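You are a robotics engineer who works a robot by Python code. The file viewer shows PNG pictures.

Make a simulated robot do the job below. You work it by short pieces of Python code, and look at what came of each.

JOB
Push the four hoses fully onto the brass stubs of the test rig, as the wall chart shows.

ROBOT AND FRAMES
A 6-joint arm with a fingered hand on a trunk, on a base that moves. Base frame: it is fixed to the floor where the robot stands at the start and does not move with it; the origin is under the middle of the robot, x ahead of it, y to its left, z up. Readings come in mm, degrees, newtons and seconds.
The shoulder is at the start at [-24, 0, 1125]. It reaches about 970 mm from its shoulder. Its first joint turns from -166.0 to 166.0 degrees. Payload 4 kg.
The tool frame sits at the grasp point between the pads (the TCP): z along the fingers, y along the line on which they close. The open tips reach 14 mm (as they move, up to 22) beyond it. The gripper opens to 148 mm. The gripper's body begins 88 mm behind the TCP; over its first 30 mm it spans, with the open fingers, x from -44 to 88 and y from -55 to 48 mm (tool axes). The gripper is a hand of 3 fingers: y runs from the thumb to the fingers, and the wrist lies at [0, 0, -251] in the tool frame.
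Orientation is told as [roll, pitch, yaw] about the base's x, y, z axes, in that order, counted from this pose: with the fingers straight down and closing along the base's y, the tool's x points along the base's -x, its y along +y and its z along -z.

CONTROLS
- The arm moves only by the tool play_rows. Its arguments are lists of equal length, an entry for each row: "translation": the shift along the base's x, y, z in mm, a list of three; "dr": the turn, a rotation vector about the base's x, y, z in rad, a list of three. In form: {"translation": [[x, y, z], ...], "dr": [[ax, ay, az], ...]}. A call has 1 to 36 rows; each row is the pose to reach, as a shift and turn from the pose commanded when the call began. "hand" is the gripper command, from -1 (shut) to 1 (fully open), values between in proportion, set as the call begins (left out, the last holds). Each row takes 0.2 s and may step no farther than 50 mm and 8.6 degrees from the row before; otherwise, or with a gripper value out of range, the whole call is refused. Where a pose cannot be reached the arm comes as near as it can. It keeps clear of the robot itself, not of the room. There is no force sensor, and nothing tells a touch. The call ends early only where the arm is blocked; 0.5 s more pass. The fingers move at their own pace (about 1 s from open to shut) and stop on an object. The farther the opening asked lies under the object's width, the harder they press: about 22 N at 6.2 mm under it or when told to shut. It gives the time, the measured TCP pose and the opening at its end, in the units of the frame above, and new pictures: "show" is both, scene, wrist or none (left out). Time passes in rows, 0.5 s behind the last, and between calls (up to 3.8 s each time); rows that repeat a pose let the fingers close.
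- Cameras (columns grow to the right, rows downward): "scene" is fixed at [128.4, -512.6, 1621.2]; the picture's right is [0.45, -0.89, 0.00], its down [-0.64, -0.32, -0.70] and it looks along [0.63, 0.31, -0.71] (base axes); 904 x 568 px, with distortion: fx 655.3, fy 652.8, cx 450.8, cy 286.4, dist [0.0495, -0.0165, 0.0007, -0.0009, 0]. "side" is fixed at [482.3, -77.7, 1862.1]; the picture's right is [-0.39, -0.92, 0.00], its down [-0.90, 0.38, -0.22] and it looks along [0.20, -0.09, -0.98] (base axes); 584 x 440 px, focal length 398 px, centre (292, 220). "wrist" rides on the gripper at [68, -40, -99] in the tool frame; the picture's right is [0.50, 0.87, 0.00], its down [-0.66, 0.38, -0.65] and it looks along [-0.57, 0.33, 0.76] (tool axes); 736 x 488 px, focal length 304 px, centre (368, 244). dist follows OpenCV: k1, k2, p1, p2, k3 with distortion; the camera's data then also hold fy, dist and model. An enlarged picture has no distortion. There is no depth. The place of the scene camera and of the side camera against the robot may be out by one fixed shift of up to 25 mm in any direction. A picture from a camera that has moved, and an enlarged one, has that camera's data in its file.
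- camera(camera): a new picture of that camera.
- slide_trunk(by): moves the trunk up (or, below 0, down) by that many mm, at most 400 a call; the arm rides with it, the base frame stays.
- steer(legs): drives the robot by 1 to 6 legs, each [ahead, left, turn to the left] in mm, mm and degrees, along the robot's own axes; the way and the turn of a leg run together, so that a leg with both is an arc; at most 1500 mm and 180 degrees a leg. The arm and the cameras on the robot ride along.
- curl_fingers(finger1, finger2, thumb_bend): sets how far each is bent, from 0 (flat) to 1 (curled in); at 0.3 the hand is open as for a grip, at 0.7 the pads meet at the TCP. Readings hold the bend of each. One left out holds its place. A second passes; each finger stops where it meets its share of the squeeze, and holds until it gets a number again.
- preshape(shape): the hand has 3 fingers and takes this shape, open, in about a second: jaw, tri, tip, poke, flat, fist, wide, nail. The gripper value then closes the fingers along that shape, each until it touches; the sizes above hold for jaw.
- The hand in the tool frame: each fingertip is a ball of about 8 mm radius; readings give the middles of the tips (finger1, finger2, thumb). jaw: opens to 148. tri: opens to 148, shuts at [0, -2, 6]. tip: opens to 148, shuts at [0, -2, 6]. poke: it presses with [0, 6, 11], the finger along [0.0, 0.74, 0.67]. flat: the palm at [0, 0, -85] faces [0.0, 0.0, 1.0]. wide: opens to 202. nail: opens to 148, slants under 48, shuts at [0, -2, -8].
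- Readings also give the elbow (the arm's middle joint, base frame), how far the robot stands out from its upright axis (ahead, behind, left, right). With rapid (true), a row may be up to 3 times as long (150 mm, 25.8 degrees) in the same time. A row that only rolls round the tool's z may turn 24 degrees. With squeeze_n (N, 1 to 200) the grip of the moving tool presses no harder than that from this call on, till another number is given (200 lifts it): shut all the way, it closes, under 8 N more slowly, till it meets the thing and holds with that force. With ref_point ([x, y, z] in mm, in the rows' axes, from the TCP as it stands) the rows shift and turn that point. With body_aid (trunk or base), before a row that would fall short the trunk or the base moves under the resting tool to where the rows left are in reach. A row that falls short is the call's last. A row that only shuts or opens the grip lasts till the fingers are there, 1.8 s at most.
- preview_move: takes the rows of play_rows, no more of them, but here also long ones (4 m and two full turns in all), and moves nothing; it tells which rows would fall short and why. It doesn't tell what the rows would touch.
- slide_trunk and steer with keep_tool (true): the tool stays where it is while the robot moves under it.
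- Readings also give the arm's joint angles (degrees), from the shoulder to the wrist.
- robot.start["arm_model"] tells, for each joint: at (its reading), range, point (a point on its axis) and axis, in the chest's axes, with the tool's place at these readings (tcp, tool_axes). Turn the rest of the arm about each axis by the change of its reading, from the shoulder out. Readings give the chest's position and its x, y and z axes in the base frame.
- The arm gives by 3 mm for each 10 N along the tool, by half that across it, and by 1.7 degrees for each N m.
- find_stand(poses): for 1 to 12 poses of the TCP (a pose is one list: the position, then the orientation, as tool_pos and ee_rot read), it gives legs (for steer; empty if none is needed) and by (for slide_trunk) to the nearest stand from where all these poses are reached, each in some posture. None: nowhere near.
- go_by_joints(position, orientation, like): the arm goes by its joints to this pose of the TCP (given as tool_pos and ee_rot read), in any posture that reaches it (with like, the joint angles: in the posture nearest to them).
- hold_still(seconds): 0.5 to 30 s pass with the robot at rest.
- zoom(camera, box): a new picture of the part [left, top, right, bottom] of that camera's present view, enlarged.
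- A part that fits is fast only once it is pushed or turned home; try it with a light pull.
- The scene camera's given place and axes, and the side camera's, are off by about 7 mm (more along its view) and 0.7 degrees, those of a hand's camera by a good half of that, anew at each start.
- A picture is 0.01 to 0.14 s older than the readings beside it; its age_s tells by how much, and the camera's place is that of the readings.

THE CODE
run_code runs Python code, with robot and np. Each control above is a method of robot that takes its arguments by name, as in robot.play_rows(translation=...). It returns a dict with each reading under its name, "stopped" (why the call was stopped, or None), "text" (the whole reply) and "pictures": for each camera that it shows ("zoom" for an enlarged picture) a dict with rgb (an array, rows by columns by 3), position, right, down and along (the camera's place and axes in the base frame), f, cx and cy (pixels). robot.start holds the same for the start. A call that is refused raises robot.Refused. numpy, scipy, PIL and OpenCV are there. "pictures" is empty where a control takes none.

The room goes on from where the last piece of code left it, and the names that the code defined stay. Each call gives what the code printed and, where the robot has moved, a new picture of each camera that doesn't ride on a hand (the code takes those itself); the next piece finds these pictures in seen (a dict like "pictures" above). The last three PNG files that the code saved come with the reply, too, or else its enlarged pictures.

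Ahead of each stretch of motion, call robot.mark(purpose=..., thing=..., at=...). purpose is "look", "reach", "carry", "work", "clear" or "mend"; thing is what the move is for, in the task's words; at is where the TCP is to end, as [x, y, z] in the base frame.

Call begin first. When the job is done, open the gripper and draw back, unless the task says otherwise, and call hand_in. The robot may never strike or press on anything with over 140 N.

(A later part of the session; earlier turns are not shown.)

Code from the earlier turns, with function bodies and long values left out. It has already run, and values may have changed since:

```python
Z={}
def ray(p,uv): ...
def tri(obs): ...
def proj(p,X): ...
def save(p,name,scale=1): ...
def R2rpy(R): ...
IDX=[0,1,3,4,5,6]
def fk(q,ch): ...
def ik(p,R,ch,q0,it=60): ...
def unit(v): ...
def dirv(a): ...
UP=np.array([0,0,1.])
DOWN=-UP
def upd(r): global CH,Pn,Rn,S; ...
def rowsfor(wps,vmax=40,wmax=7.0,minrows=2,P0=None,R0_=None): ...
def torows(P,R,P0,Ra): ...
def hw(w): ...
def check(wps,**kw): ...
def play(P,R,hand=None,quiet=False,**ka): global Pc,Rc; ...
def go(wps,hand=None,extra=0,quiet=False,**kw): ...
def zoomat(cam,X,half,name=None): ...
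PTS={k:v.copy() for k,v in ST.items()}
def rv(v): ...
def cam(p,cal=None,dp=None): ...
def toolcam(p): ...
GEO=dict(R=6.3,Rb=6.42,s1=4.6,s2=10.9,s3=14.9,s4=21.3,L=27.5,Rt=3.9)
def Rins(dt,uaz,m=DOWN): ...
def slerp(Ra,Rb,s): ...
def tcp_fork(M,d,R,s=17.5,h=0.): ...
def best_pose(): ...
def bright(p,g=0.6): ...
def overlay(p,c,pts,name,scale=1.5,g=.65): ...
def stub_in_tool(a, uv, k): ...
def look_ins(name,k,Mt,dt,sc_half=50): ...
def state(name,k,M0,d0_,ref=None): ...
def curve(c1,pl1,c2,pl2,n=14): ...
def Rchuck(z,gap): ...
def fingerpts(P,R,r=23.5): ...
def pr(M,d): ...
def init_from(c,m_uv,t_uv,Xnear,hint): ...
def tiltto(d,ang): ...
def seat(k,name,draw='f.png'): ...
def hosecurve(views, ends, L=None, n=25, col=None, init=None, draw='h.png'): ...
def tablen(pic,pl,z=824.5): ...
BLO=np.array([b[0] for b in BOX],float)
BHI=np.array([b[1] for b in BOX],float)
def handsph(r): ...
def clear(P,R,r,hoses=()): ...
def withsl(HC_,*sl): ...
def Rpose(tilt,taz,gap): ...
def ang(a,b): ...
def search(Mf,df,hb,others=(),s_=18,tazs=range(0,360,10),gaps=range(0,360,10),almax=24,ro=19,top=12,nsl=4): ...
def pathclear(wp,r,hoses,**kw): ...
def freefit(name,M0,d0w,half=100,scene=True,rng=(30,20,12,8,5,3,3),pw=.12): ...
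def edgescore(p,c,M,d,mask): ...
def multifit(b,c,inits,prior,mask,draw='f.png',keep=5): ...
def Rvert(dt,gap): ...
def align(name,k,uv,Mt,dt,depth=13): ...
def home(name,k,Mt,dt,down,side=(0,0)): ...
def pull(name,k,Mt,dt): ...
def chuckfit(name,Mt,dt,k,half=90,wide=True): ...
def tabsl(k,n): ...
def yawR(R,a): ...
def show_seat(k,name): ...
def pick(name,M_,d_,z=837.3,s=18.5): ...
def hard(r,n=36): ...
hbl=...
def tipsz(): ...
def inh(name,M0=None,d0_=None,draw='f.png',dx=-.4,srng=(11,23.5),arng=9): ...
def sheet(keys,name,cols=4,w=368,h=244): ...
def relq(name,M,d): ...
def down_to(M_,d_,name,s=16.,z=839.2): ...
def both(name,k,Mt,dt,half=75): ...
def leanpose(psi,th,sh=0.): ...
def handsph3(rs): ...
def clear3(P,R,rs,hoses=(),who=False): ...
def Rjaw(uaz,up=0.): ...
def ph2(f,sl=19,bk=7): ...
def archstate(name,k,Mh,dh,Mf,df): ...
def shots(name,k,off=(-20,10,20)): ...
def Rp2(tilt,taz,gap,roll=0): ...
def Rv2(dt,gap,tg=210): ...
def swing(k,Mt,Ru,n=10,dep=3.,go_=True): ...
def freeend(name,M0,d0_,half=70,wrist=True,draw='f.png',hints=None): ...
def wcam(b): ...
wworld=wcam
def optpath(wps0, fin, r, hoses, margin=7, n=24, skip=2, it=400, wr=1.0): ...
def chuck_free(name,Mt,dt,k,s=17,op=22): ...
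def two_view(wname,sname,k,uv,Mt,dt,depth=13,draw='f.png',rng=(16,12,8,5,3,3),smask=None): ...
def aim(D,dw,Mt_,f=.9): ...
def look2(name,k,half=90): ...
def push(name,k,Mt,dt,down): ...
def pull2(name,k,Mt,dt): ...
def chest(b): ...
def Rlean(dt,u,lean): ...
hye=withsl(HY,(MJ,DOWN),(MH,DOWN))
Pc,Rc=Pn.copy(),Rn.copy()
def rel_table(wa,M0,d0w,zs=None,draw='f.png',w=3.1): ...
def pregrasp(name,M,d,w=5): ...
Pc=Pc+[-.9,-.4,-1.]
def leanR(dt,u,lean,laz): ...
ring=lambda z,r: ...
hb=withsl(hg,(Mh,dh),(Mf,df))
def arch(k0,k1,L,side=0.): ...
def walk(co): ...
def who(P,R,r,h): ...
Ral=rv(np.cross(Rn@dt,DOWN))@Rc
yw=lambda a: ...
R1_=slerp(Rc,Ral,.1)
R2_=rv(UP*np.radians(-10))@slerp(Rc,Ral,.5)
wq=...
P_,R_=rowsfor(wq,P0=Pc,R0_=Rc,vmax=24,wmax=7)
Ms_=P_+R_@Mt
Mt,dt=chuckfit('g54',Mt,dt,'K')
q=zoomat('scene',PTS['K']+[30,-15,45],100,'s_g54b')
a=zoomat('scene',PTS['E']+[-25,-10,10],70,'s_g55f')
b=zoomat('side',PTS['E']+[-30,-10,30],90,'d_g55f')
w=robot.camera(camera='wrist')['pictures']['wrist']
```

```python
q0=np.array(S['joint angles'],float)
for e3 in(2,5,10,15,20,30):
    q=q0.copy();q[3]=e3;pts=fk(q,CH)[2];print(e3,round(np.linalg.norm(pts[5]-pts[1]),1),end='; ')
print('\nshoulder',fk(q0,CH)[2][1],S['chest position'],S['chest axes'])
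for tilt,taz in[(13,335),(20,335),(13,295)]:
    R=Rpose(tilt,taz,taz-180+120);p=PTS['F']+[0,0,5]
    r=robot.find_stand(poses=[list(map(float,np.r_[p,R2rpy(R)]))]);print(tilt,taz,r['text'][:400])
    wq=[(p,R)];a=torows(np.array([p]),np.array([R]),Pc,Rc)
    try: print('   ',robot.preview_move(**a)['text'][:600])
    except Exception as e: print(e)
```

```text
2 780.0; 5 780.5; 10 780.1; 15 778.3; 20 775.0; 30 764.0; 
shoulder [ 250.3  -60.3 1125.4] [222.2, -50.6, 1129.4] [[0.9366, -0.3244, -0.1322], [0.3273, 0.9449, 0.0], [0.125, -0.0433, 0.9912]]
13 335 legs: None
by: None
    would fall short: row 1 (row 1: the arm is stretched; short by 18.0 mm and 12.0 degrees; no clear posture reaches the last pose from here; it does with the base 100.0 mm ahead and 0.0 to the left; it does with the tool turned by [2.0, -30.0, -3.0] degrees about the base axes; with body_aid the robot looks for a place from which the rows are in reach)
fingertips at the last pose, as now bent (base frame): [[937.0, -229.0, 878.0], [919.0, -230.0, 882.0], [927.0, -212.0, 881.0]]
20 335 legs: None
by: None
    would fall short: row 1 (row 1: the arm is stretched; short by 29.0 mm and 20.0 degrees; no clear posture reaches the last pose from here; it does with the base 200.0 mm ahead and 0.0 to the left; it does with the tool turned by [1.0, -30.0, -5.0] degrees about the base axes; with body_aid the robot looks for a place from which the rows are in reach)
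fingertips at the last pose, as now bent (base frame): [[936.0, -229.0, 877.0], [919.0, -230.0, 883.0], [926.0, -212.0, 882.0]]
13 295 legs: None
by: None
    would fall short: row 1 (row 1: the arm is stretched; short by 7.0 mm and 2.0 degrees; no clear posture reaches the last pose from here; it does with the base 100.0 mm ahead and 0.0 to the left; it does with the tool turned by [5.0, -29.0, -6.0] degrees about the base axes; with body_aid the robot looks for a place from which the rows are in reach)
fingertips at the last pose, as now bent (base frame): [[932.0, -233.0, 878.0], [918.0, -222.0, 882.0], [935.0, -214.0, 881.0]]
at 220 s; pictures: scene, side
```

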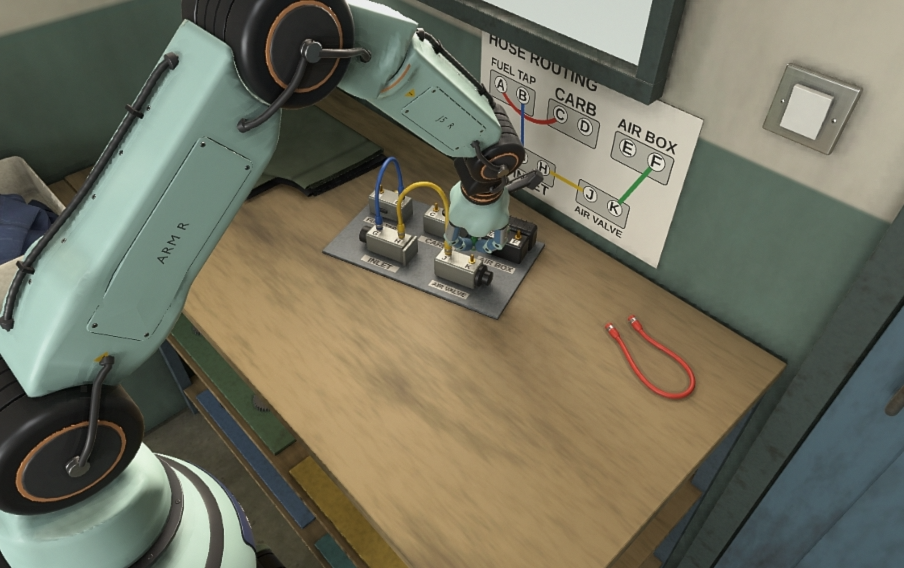

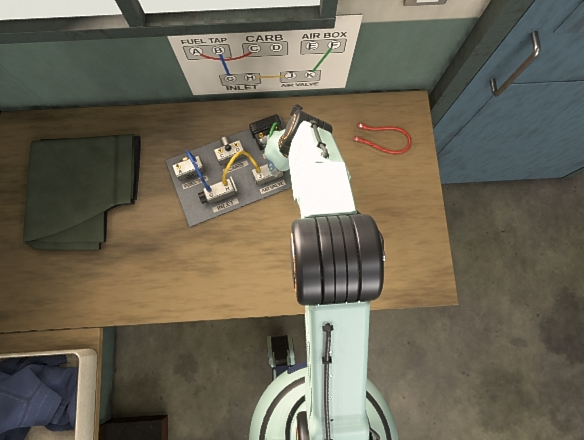

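```python
import cv2
def toppatch(pic,X,half=7.,n=56):
    # picture resampled on a vertical card through X that faces the camera
    c=cam(pic);v=unit(X-c['position']);e1=unit(np.cross(v,UP));e2=np.cross(v,e1);g=np.linspace(-half,half,n)
    Q=X+g[None,:,None]*e1+g[:,None,None]*e2;uv=proj(c,Q.reshape(-1,3)).reshape(n,n,2)
    im=np.array(pic['rgb'],np.float32);return cv2.remap(im,(uv[...,0]-.5).astype(np.float32),(uv[...,1]-.5).astype(np.float32),cv2.INTER_CUBIC),e1,e2,v
def shift_of(old,new,X,half=8.):
    A,e1,e2,v=toppatch(old,X,half,int(half*10)+1);B=toppatch(new,X,half+8,int((half+8)*10)+1)[0]
    r=cv2.matchTemplate(B,A,cv2.TM_CCOEFF_NORMED);j,i=np.unravel_index(r.argmax(),r.shape);d=(i-40)*.2*e1+(j-40)*.2*e2
    d=d-v*d[2]/v[2];return d,r.max()
def inside(pic,X):
    u=proj(cam(pic),X);h,w=pic['rgb'].shape[:2];return 40<u[0]<w-40 and 40<u[1]<h-40
for k,oldn in[('K','s_g42f'),('J','s_g42f'),('F','s_g40f'),('C','s_g42f'),('K','s_g53'),('J','s_g53')]:
    X=PTS[k]-8*UP;new=zoomat('scene',X,45,'tmp');d,sc_=shift_of(Z[oldn],new,X);print(k,oldn,d.round(2).tolist(),round(float(sc_),2))
print([k for k in Z if 'seat' in k or k.startswith('s_y3') or k.startswith('s_y4') or k.startswith('s_g')])
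```

```text
K s_g42f [-3.87, -0.68, -0.0] 0.96
J s_g42f [-3.35, -0.62, -0.0] 0.92
F s_g40f [-4.48, -2.02, 0.0] 0.93
C s_g42f [-2.41, -2.25, 0.0] 0.97
K s_g53 [-4.13, -0.8, 0.0] 0.99
J s_g53 [-3.26, -0.8, -0.0] 0.37
['s_y3', 's_y4', 's_y30', 's_y36b', 's_y37', 's_y37s', 's_y37f', 's_y38f', 's_y38s', 's_y39f', 's_y39s', 's_y40f', 's_y40s', 's_y41f', 's_y41s', 's_y42', 's_y43', 's_y44', 's_y45', 's_y46', 's_y47', 's_y48', 's_y49', 's_g1', 's_g6', 's_g40', 's_g40f', 's_g41', 's_g41f', 's_g42f', 's_g43f', 's_g43s', 's_g44', 's_g45', 's_g46', 's_g47', 's_g48', 's_g49', 's_g50', 's_g50z', 's_g50f', 's_g51', 's_g51z', 's_Fseat', 's_g52', 's_g53', 's_g53b', 's_g54', 's_g54b', 's_g55f']
at 220 s; pictures: 557_zoom.png, 558_zoom.png, 559_zoom.png
```

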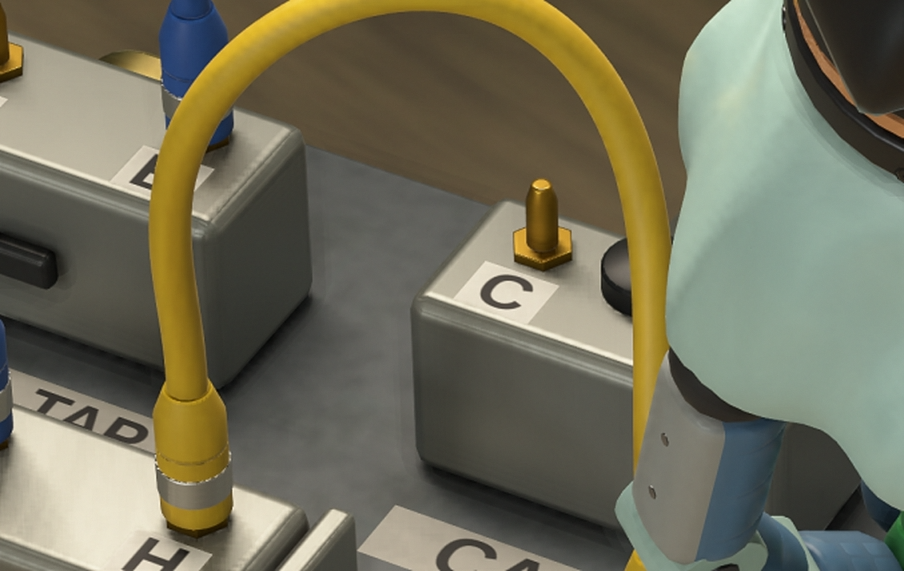

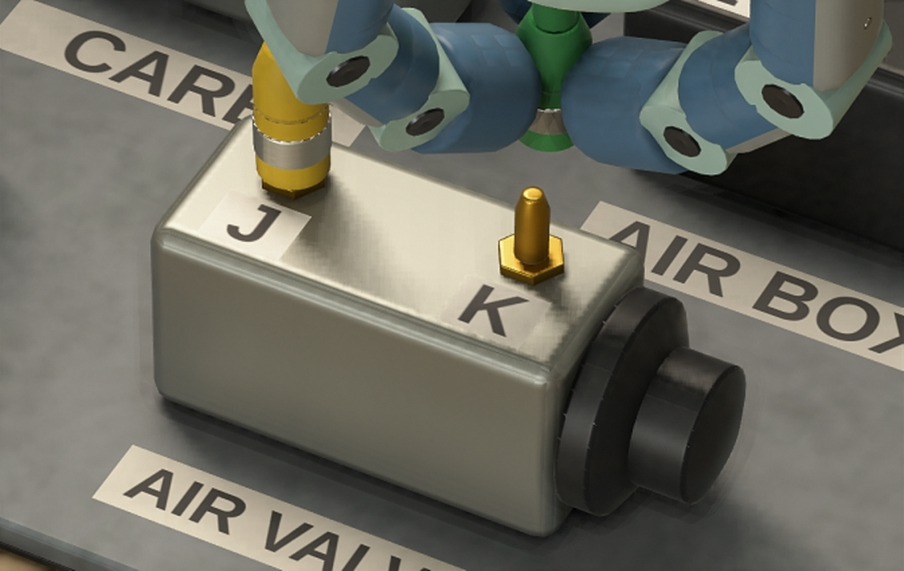

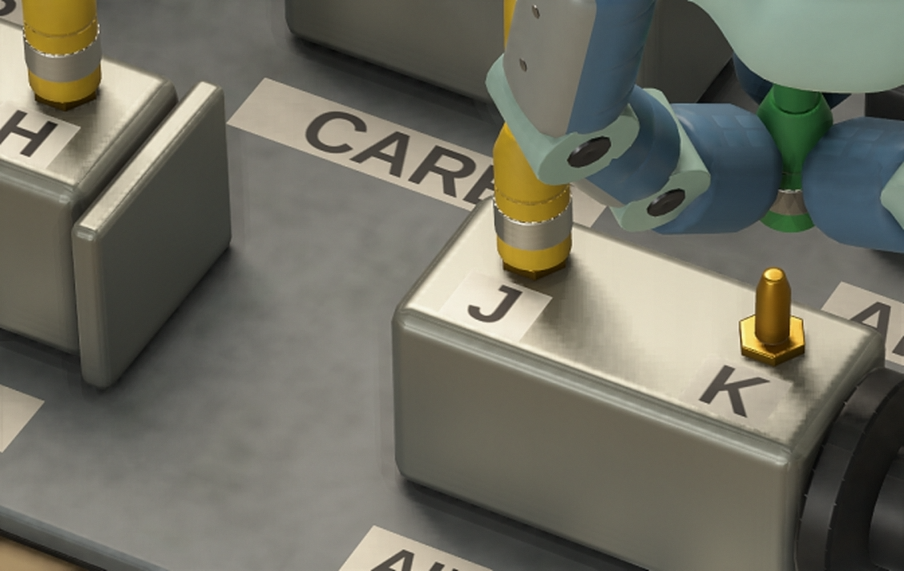

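```python
def rigid(obs):
    A_=[];b_=[]
    for k,d in obs:
        x,y=PTS[k][:2]-[880,-100];A_+=[[1,0,-y],[0,1,x]];b_+=list(d)
    s=np.linalg.lstsq(np.array(A_),np.array(b_),rcond=None)[0];print(s[:2],np.degrees(s[2]).round(2),(np.array(A_)@s-b_).round(2).tolist())
    return lambda X:np.array(X,float)+np.stack([s[0]-s[2]*(np.array(X)[...,1]+100),s[1]+s[2]*(np.array(X)[...,0]-880),0*np.array(X)[...,0]],-1)
mv=rigid([('K',(-4.05,-.76)),('J',(-3.35,-.62)),('F',(-4.48,-2.02)),('C',(-2.41,-2.25))])
PTS0={k:v.copy() for k,v in PTS.items()}
for k in 'ABCDEFGHJK':PTS[k]=mv(PTS[k])
ce=(BLO+BHI)/2;sh=mv(ce)-ce;sh[13]=0;BLO=BLO+sh;BHI=BHI+sh
hye=np.c_[mv(hye[:,:3]),hye[:,3]];hbl=np.c_[mv(hbl[:,:3]),hbl[:,3:]]
print({k:PTS[k].round(1).tolist() for k in 'ACFK'})
uv=look2('g56','K');D,dw,Mt2,dt2=two_view('wg56','s_g56','K',uv,Mt,dt)
```

```text
[-2.8 -1.4] -0.82 [0.06, -0.01, -0.02, -0.15, -0.12, -0.05, 0.08, 0.2]
{'A': [925.8, 47.5, 881.2], 'C': [925.2, -67.3, 881.2], 'F': [924.3, -226.1, 881.3], 'K': [834.4, -182.3, 881.1]}
pose fix [0. 0. 0.]
fit inliers 47/57 {}
mouth-stub [ 6.2  1.1 10.4] [0.126, 0.079, -0.989] tool [-0.8  3.6 22.8] [0.035, 0.197, 0.98]
at 220 s; pictures: a.png, f.png
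```

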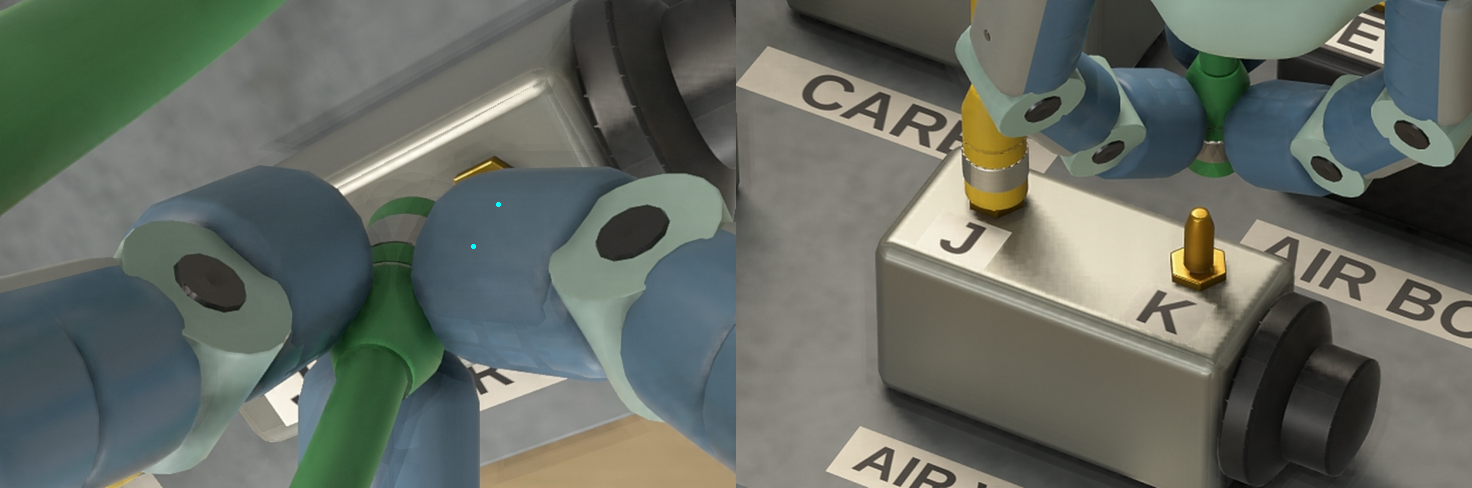

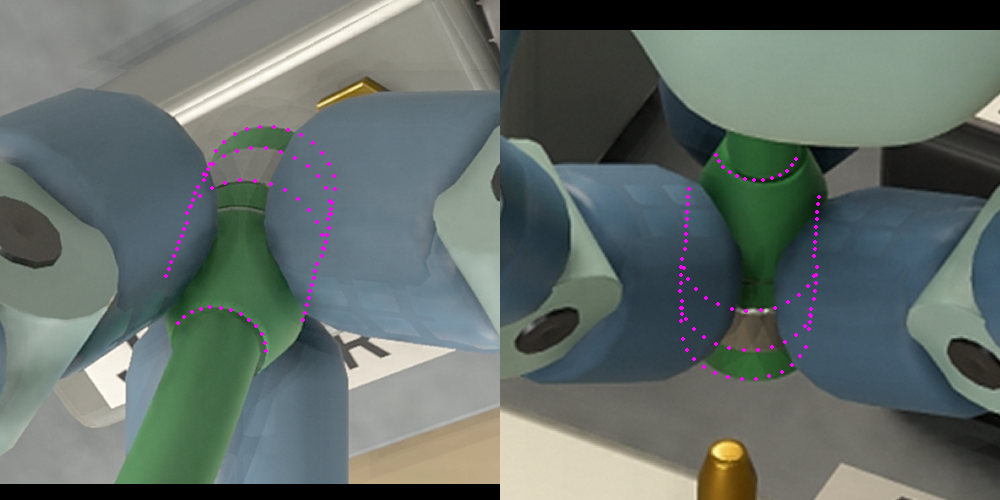

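```python
Mt=np.array([-.3,3.3,21.7]);dt=unit(dt+dt2)
Ral=rv(np.cross(Rn@dt,DOWN))@Rc
for a in(20,10,0,-10,-20,-25,-30,-35):
    R=rv(UP*np.radians(a))@Ral;s=''
    for h in(8,-14):
        p=PTS['K']+h*UP-R@Mt;q,e=ik(p,R,CH,q0);s+='  %s %s'%(np.round(clear(p,R,12.5,[hye]),1),q[IDX].round(0))
    print(a,'tilt az %.0f'%(np.degrees(np.arctan2(-R[1,2],-R[0,2]))%360),s,np.round(clear(p,R,20,[hye]),1))
w=robot.camera(camera='wrist')['pictures']['wrist'];Z['wg56full']=w
cw=wworld(dict(w,cam='wrist'));ca=cam(Z['s_g55f'])
print(tri([(cw,(540/1.4,110/1.4)),(ca,(593,262))]))
```

```text
20 tilt az 232   [15.7 21. ] [ -3.  38.  87.  15.  44. 108.]  [-0.5 17.6] [ -3.  40.  87.  16.  42. 107.] [ 6.3 16.2]
10 tilt az 222   [15.7 25.1] [ -3.  37.  89.  15.  41. 119.]  [-1.  22.4] [ -3.  39.  89.  15.  39. 118.] [ 6.2 22. ]
0 tilt az 212   [15.6 26.2] [ -4.  36.  91.  13.  38. 130.]  [-1.4 22.8] [ -4.  38.  91.  14.  36. 129.] [ 6.  22.1]
-10 tilt az 202   [15.5 23.4] [ -4.  35.  92.  11.  36. 142.]  [-1.6 19.2] [ -4.  38.  92.  12.  34. 141.] [ 5.9 17.7]
-20 tilt az 192   [15.6 20. ] [ -5.  35.  93.   8.  34. 155.]  [-1.4 14.5] [ -5.  37.  93.   9.  32. 154.] [ 5.9 12.8]
-25 tilt az 187   [15.5 17.6] [ -6.  35.  94.   6.  33. 162.]  [-1.3 12. ] [ -6.  37.  94.   7.  31. 161.] [ 6.1 10.5]
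-30 tilt az 182   [15.4 15.4] [ -6.  34.  94.   4.  33. 169.]  [-1.1  9.6] [ -6.  37.  94.   5.  30. 169.] [6.1 7.4]
-35 tilt az 177   [15.4 13.2] [ -6.  34.  94.   2.  32. 172.]  [-0.8  7.4] [ -6.  36.  95.   2.  30. 172.] [6.1 4.4]
(array([ 883.6, -219.7,  911. ]), [0.8, 0.8])
at 220 s; pictures: none, as the robot has not moved
```

```python
R=rv(UP*np.radians(-27))@Ral;p=PTS['K']+5.5*UP-R@Mt-np.array([.3,-.9,0])*.6
robot.mark(purpose='mend',thing='green hose, held end onto stub K',at=(p-18*UP).tolist())
go([(p,R)],vmax=6,wmax=6.5,extra=1)
Mt,dt=chuckfit('g57',Mt,dt,'K',wide=False)
uv=look2('g57','K');D,dw,Mt2,dt2=two_view('wg57','s_g57','K',uv,Mt,dt)
```

```text
t 221.7 stop None pos [832.1, -182.6, 908.9] rot [-11.8, -1.2, 87.6] w 8.6 bend [0.69, 0.69, 0.67] 
 tips [[9.3, 6.0, 5.3], [-8.5, 4.8, 4.7], [0.0, -11.4, 6.8]] q [-5.9, 34.6, 0.0, 94.1, 4.9, 32.5, 165.3] base [271.7, -72.0, -19.1]
 meas-cmd [-0.9 -0.   0.4] [-0.3 -0.  -0.1] fk-cmd [-0.1 -0.1  0.3]
scores [339, 336, 331, 319, 316]
fit inliers 31/36 {}
M [-0.3  2.6 21.5] d [0.018, 0.178, 0.984] world dir [0.027, 0.002, -1.0] s 16.2 mouth-stub [0.  0.3 6.2]
pose fix [0. 0. 0.]
fit inliers 34/44 {}
mouth-stub [0.1 0.6 5.2] [0.065, -0.011, -0.998] tool [-0.5  2.7 22.5] [0.029, 0.14, 0.99]
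at 222 s; pictures: scene, side, a.png, f.png
```

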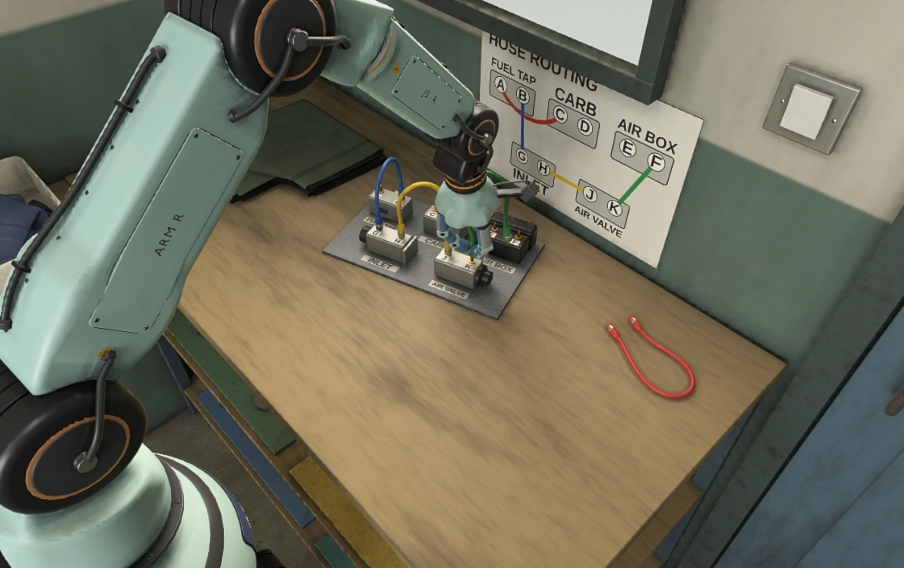

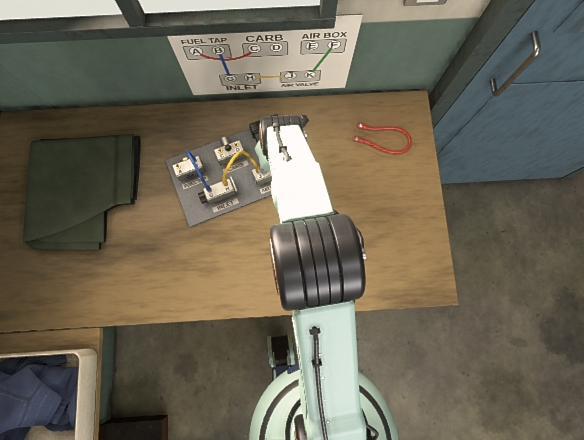

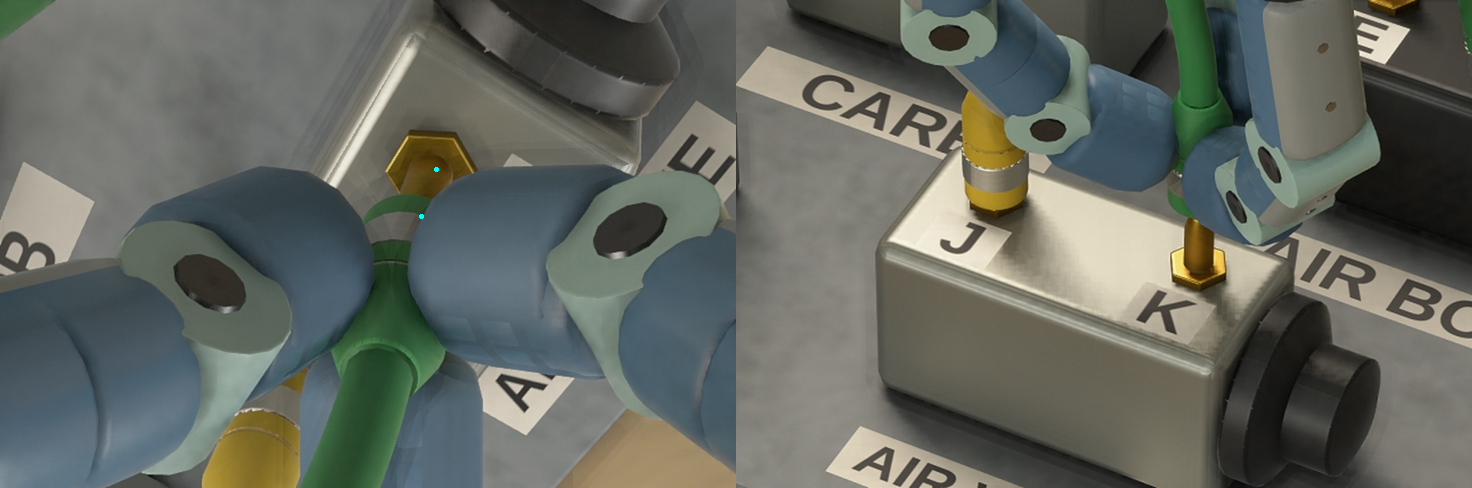

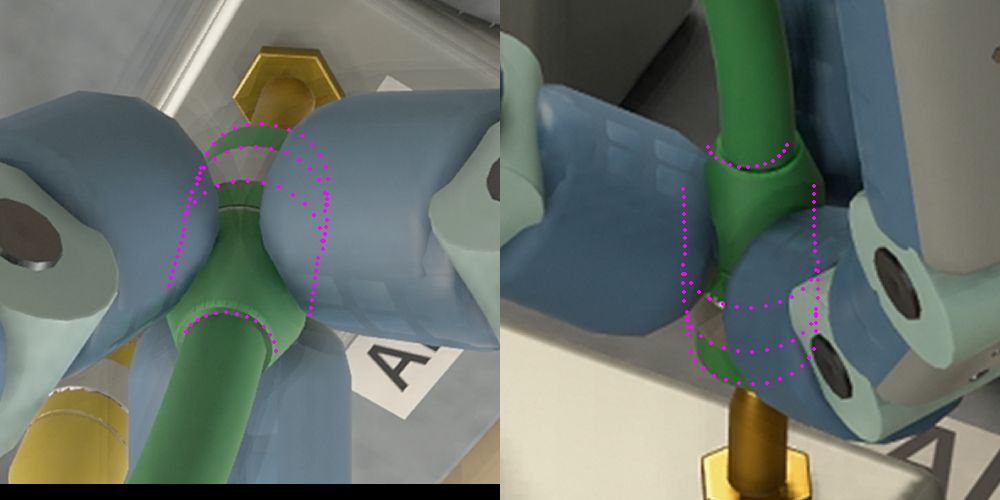

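```python
b=Z['wg57'];o,v=ray(toolcam(b),np.array([431,171.]));X=Rn.T@(PTS['K']-13*UP-best_pose());X2=o+v*((X-o)@v);D=Rn@Mt-(Rn@X2+13*UP);print(D)
p0=Pc-D*[1,1,0]-5.8*UP
robot.mark(purpose='work',thing='green hose, push home on stub K',at=(p0-13*UP).tolist())
play([p0+UP*h for h in(3.5,1,-1.5,-4)],[Rc]*4,quiet=True)
play([p0+UP*h for h in(-5,-7,-9.5,-11.5)],[Rc]*4,hand=-1,squeeze_n=200)
Mt,dt=chuckfit('g58',Mt,dt,'K',wide=False)
```

```text
[-0.5 -0.2  6. ]
t 224.6 stop None pos [833.2, -181.0, 893.8] rot [-11.6, -1.5, 87.7] w 9.6 bend [0.7, 0.7, 0.67] 
 tips [[9.0, 5.3, 5.6], [-7.6, 4.7, 4.1], [0.5, -11.2, 5.1]] q [-5.8, 36.2, 0.0, 93.8, 5.5, 31.4, 164.7] base [271.7, -72.0, -19.1]
 meas-cmd [-0.3  1.4  2.6] [-0.   0.1  0. ] fk-cmd [-0.   0.1  4.1]
scores [297, 294, 283, 275, 272]
fit inliers 26/33 {}
M [ 0.8  2.1 19.8] d [0.029, 0.157, 0.987] world dir [0.044, -0.005, -0.999] s 15.1 mouth-stub [ 0.8  0.2 -6.4]
at 225 s; pictures: scene, side, f.png, a.png
```

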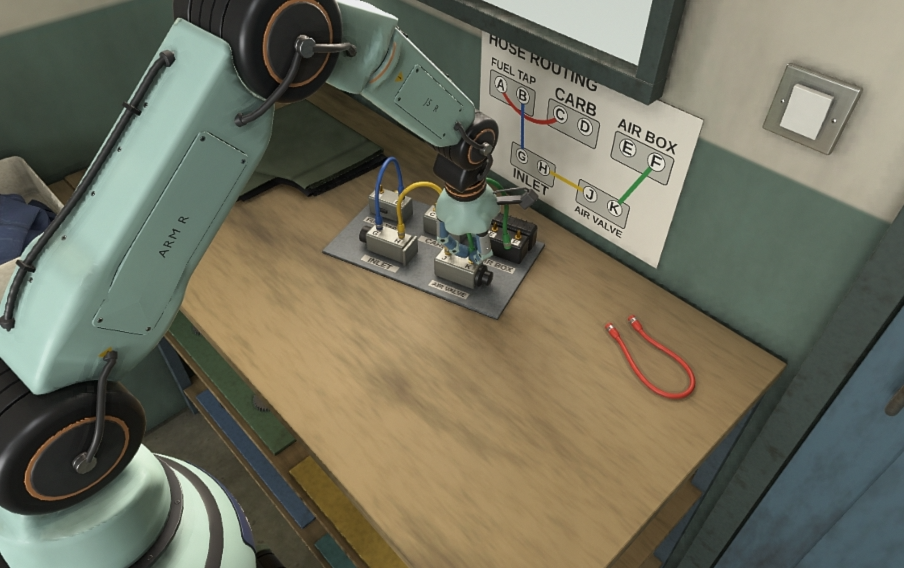

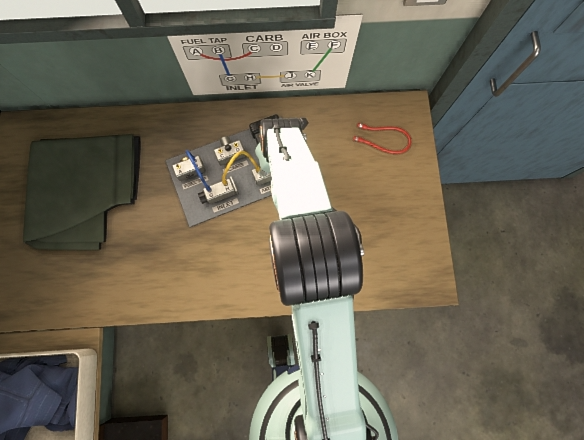

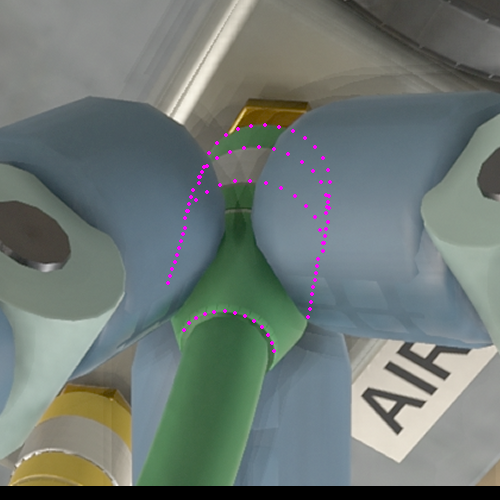

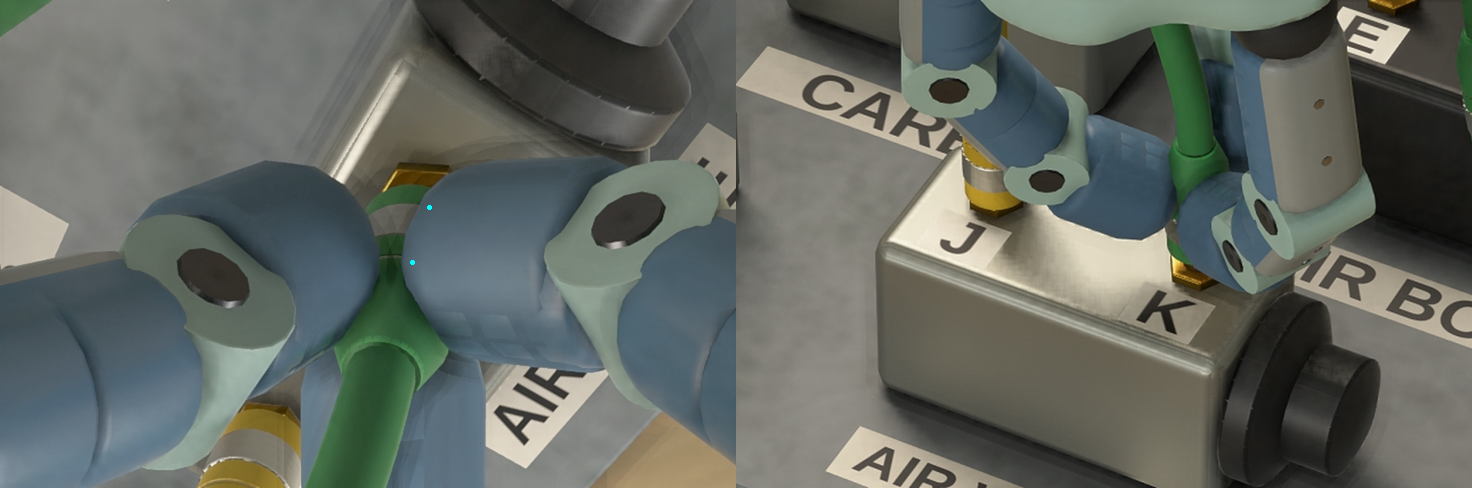

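```python
Mt,dt=home('g59','K',Mt,dt,11.5)
def seatoverlay(k,name,out='b.png'):
    q=zoomat('scene',PTS[k]+[0,0,0],26,name);c=cam(q);M0=PTS[k]-12.6*UP;t_=np.radians(np.arange(0,360,12))
    rg=lambda z,r:M0+np.c_[r*np.cos(t_),r*np.sin(t_),np.full(len(t_),z)]
    overlay(q,c,[(rg(GEO['L'],GEO['Rt']),'magenta'),(rg(0,GEO['R']),'cyan'),(rg(GEO['s1'],GEO['Rb']),'red')],out,1,.8)
seatoverlay('K','s_g59z')
```

```text
t 225.9 stop None pos [832.0, -181.7, 888.1] rot [-11.9, -1.6, 87.5] w 10.0 bend [0.7, 0.7, 0.67] 
 tips [[8.7, 4.1, 4.5], [-7.6, 4.7, 4.1], [0.5, -11.2, 5.1]] q [-5.7, 36.9, 0.0, 93.8, 6.1, 30.5, 164.1] base [271.6, -72.0, -19.1]
 meas-cmd [-1.5  0.7  8.4] [ 0.1 -0.1 -0.2] fk-cmd [-1.1  1.   9.8]
scores [299, 294, 262, 250, 249]
fit inliers 28/32 {}
M [-0.1  2.2 19.3] d [0.005, 0.19, 0.982] world dir [0.017, 0.022, -1.0] s 15.0 mouth-stub [ -0.4   1.3 -11.6]
at 226 s; pictures: scene, side, f.png, a.png, b.png
```

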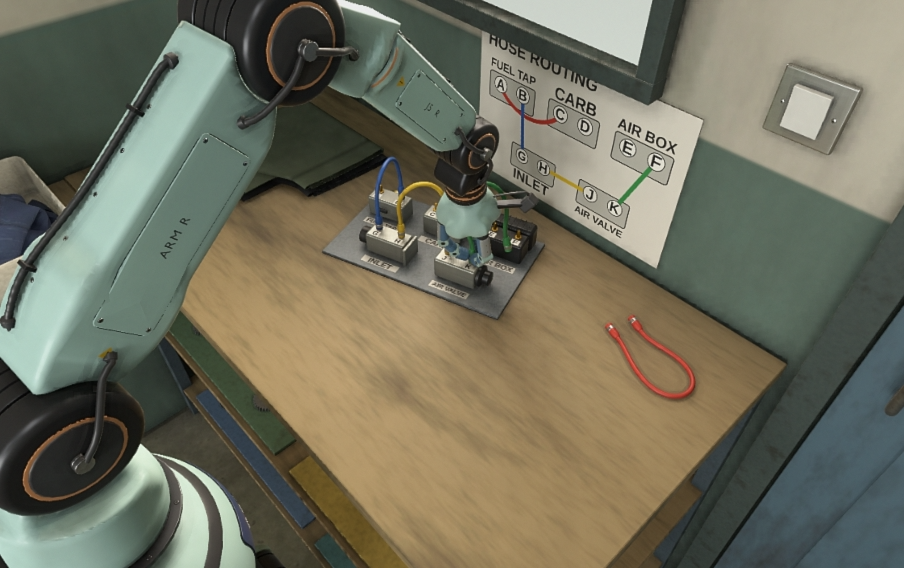

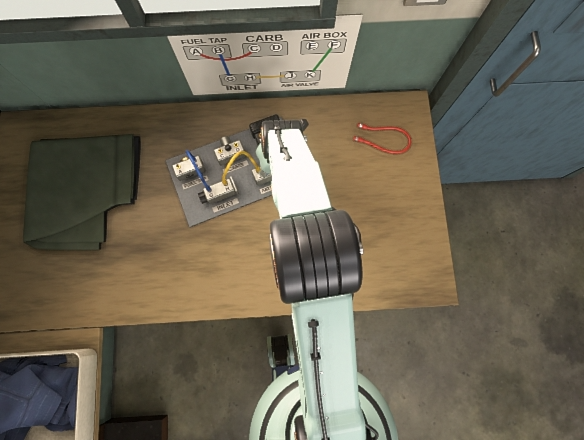

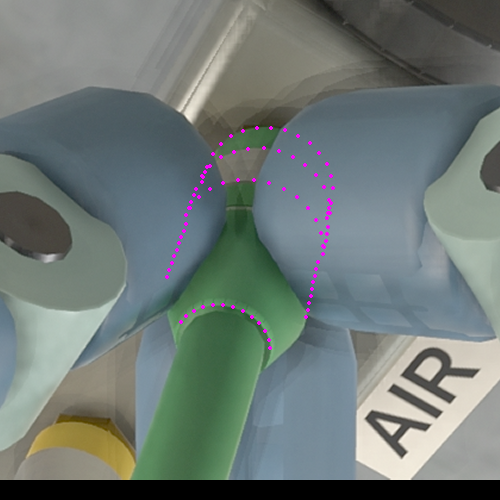

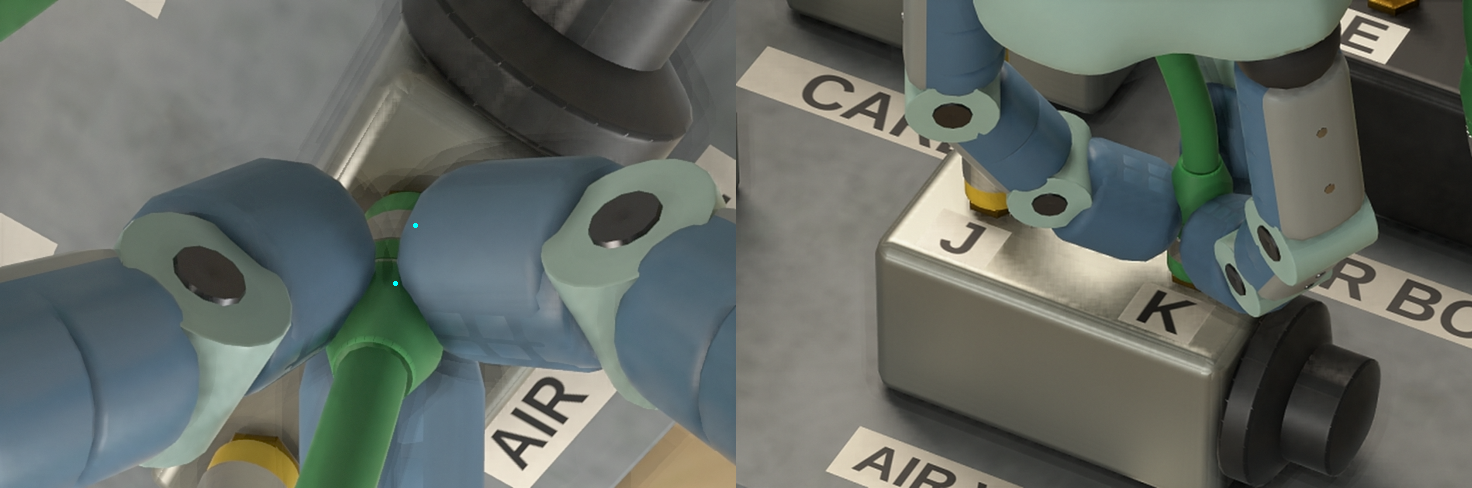

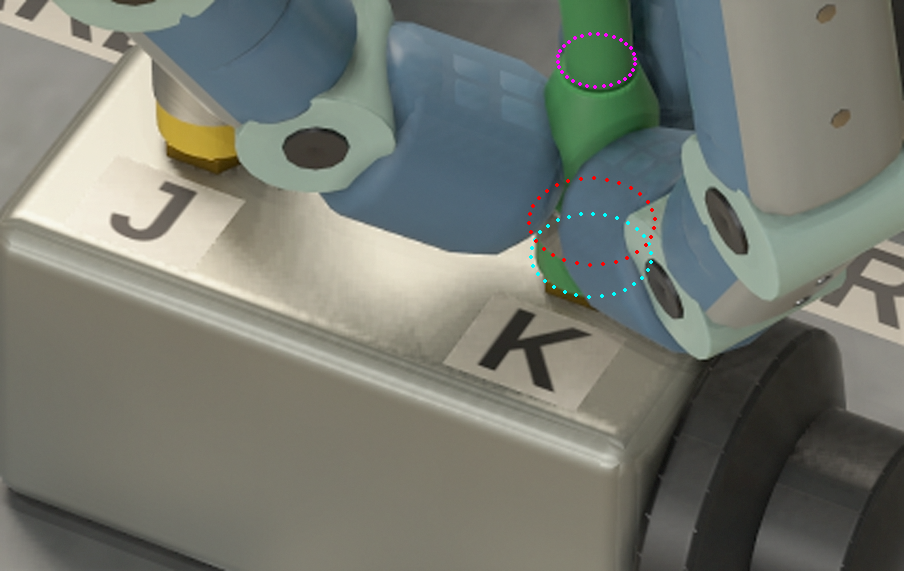

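```python
p=Pc.copy();h=(best_pose()-Pc)[2]+3.2
robot.mark(purpose='work',thing='green hose, light pull on stub K',at=(p+h*UP).tolist())
play([p+UP*h*f for f in(.35,.7,1,1)],[Rc]*4)
seatoverlay('K','s_g60z')
a=zoomat('scene',PTS['K']+[25,-15,55],100,'s_g60f');save(a,'a.png')
w=robot.camera(camera='wrist')['pictures']['wrist'];Z['wg60full']=w;save(bright(w,.8),'c.png',1.4)
```

```text
t 226.8 stop None pos [833.5, -182.1, 890.2] rot [-11.4, -1.6, 87.8] w 9.8 bend [0.7, 0.7, 0.67] 
 tips [[8.4, 5.2, 4.8], [-7.6, 4.7, 4.1], [0.5, -11.2, 5.1]] q [-5.7, 36.7, 0.0, 93.6, 5.9, 31.4, 164.2] base [271.7, -72.0, -19.1]
 meas-cmd [ 0.   0.3 -1.8] [0.1 0.3 0.1] fk-cmd [-0.4 -0.7 -2.4]
at 227 s; pictures: scene, side, b.png, a.png, c.png
```

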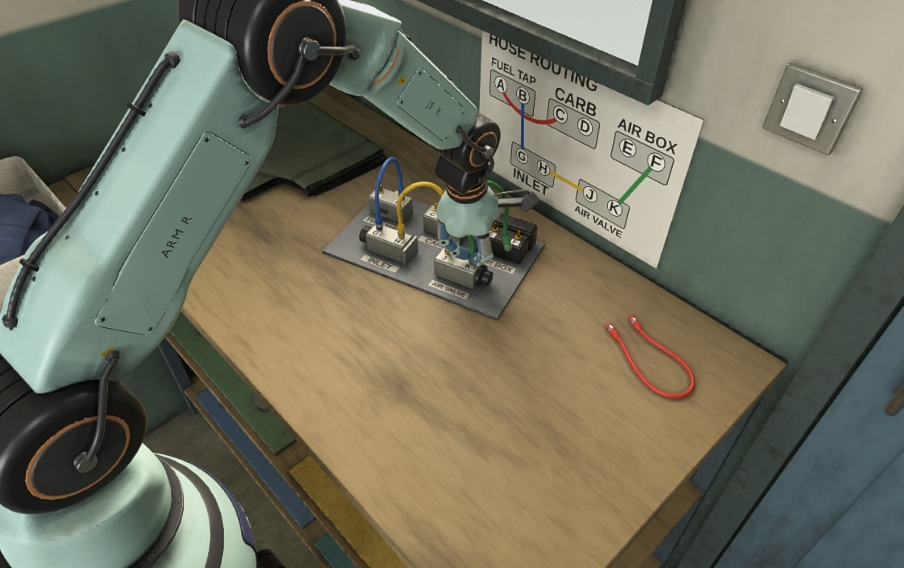

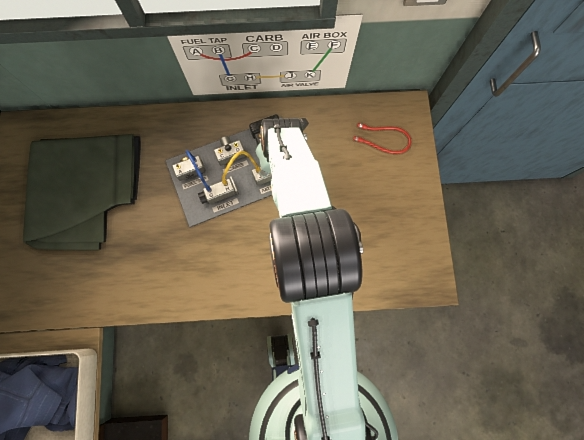

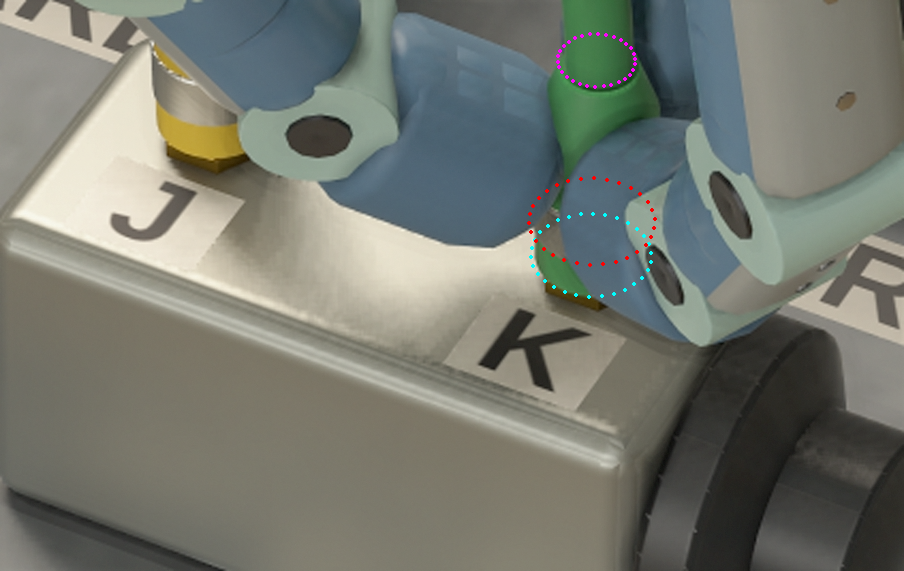

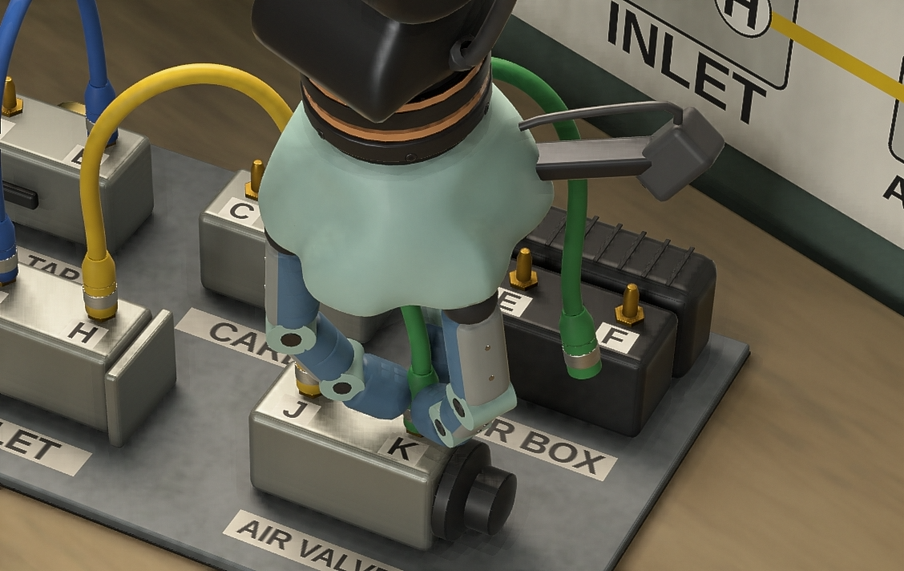

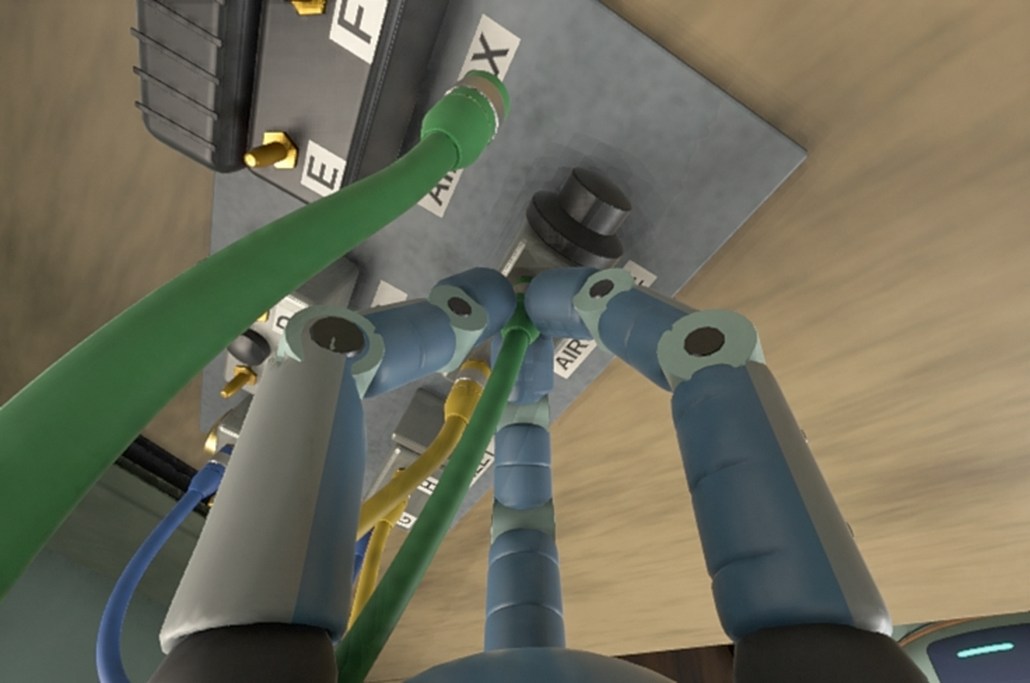

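```python
p=Pc-2*UP
wq=[p,p+dirv(238)*4,p+dirv(238)*13+1*UP,p+dirv(236)*24+2.5*UP,p+dirv(231)*35+4*UP,p+dirv(226)*44+5*UP,p+dirv(224)*48+5*UP]
hk=withsl(np.array([PTS['K']+UP*z for z in(20,30,40)]),(PTS['K']-12.6*UP,DOWN))
print([np.round(clear(x,Rc,21,[hye,hk]),0).tolist() for x in wq])
robot.mark(purpose='clear',thing='green hose on stub K',at=wq[-1].tolist())
play(wq,[Rc]*len(wq),hand=hw(26),squeeze_n=14)
a=zoomat('scene',PTS['K']+[15,-25,35],100,'s_g61f');save(a,'a.png')
b=zoomat('side',PTS['K']+[15,-25,35],100,'d_g61f');save(b,'b.png',2)
w=robot.camera(camera='wrist')['pictures']['wrist'];Z['wg61full']=w;save(bright(w,.8),'c.png',1.4)
```

```text
[[7.0, 8.0, 6.0], [6.0, 12.0, 5.0], [5.0, 21.0, 3.0], [11.0, 31.0, 7.0], [16.0, 43.0, 14.0], [22.0, 52.0, 19.0], [22.0, 56.0, 22.0]]
t 228.7 stop None pos [799.9, -216.7, 892.4] rot [-11.6, -1.5, 87.7] w 28.7 bend [0.63, 0.63, 0.62] 
 tips [[18.6, 9.5, 6.1], [-18.9, 10.7, 5.1], [0.3, -20.4, 4.3]] q [-1.1, 33.7, 0.0, 99.2, 9.3, 29.0, 156.8] base [271.7, -72.0, -19.1]
 meas-cmd [ 1.  -1.  -2.6] [-0.   0.1  0. ] fk-cmd [ 0.6 -2.7 -1.8]
at 229 s; pictures: scene, side, a.png, b.png, c.png
```

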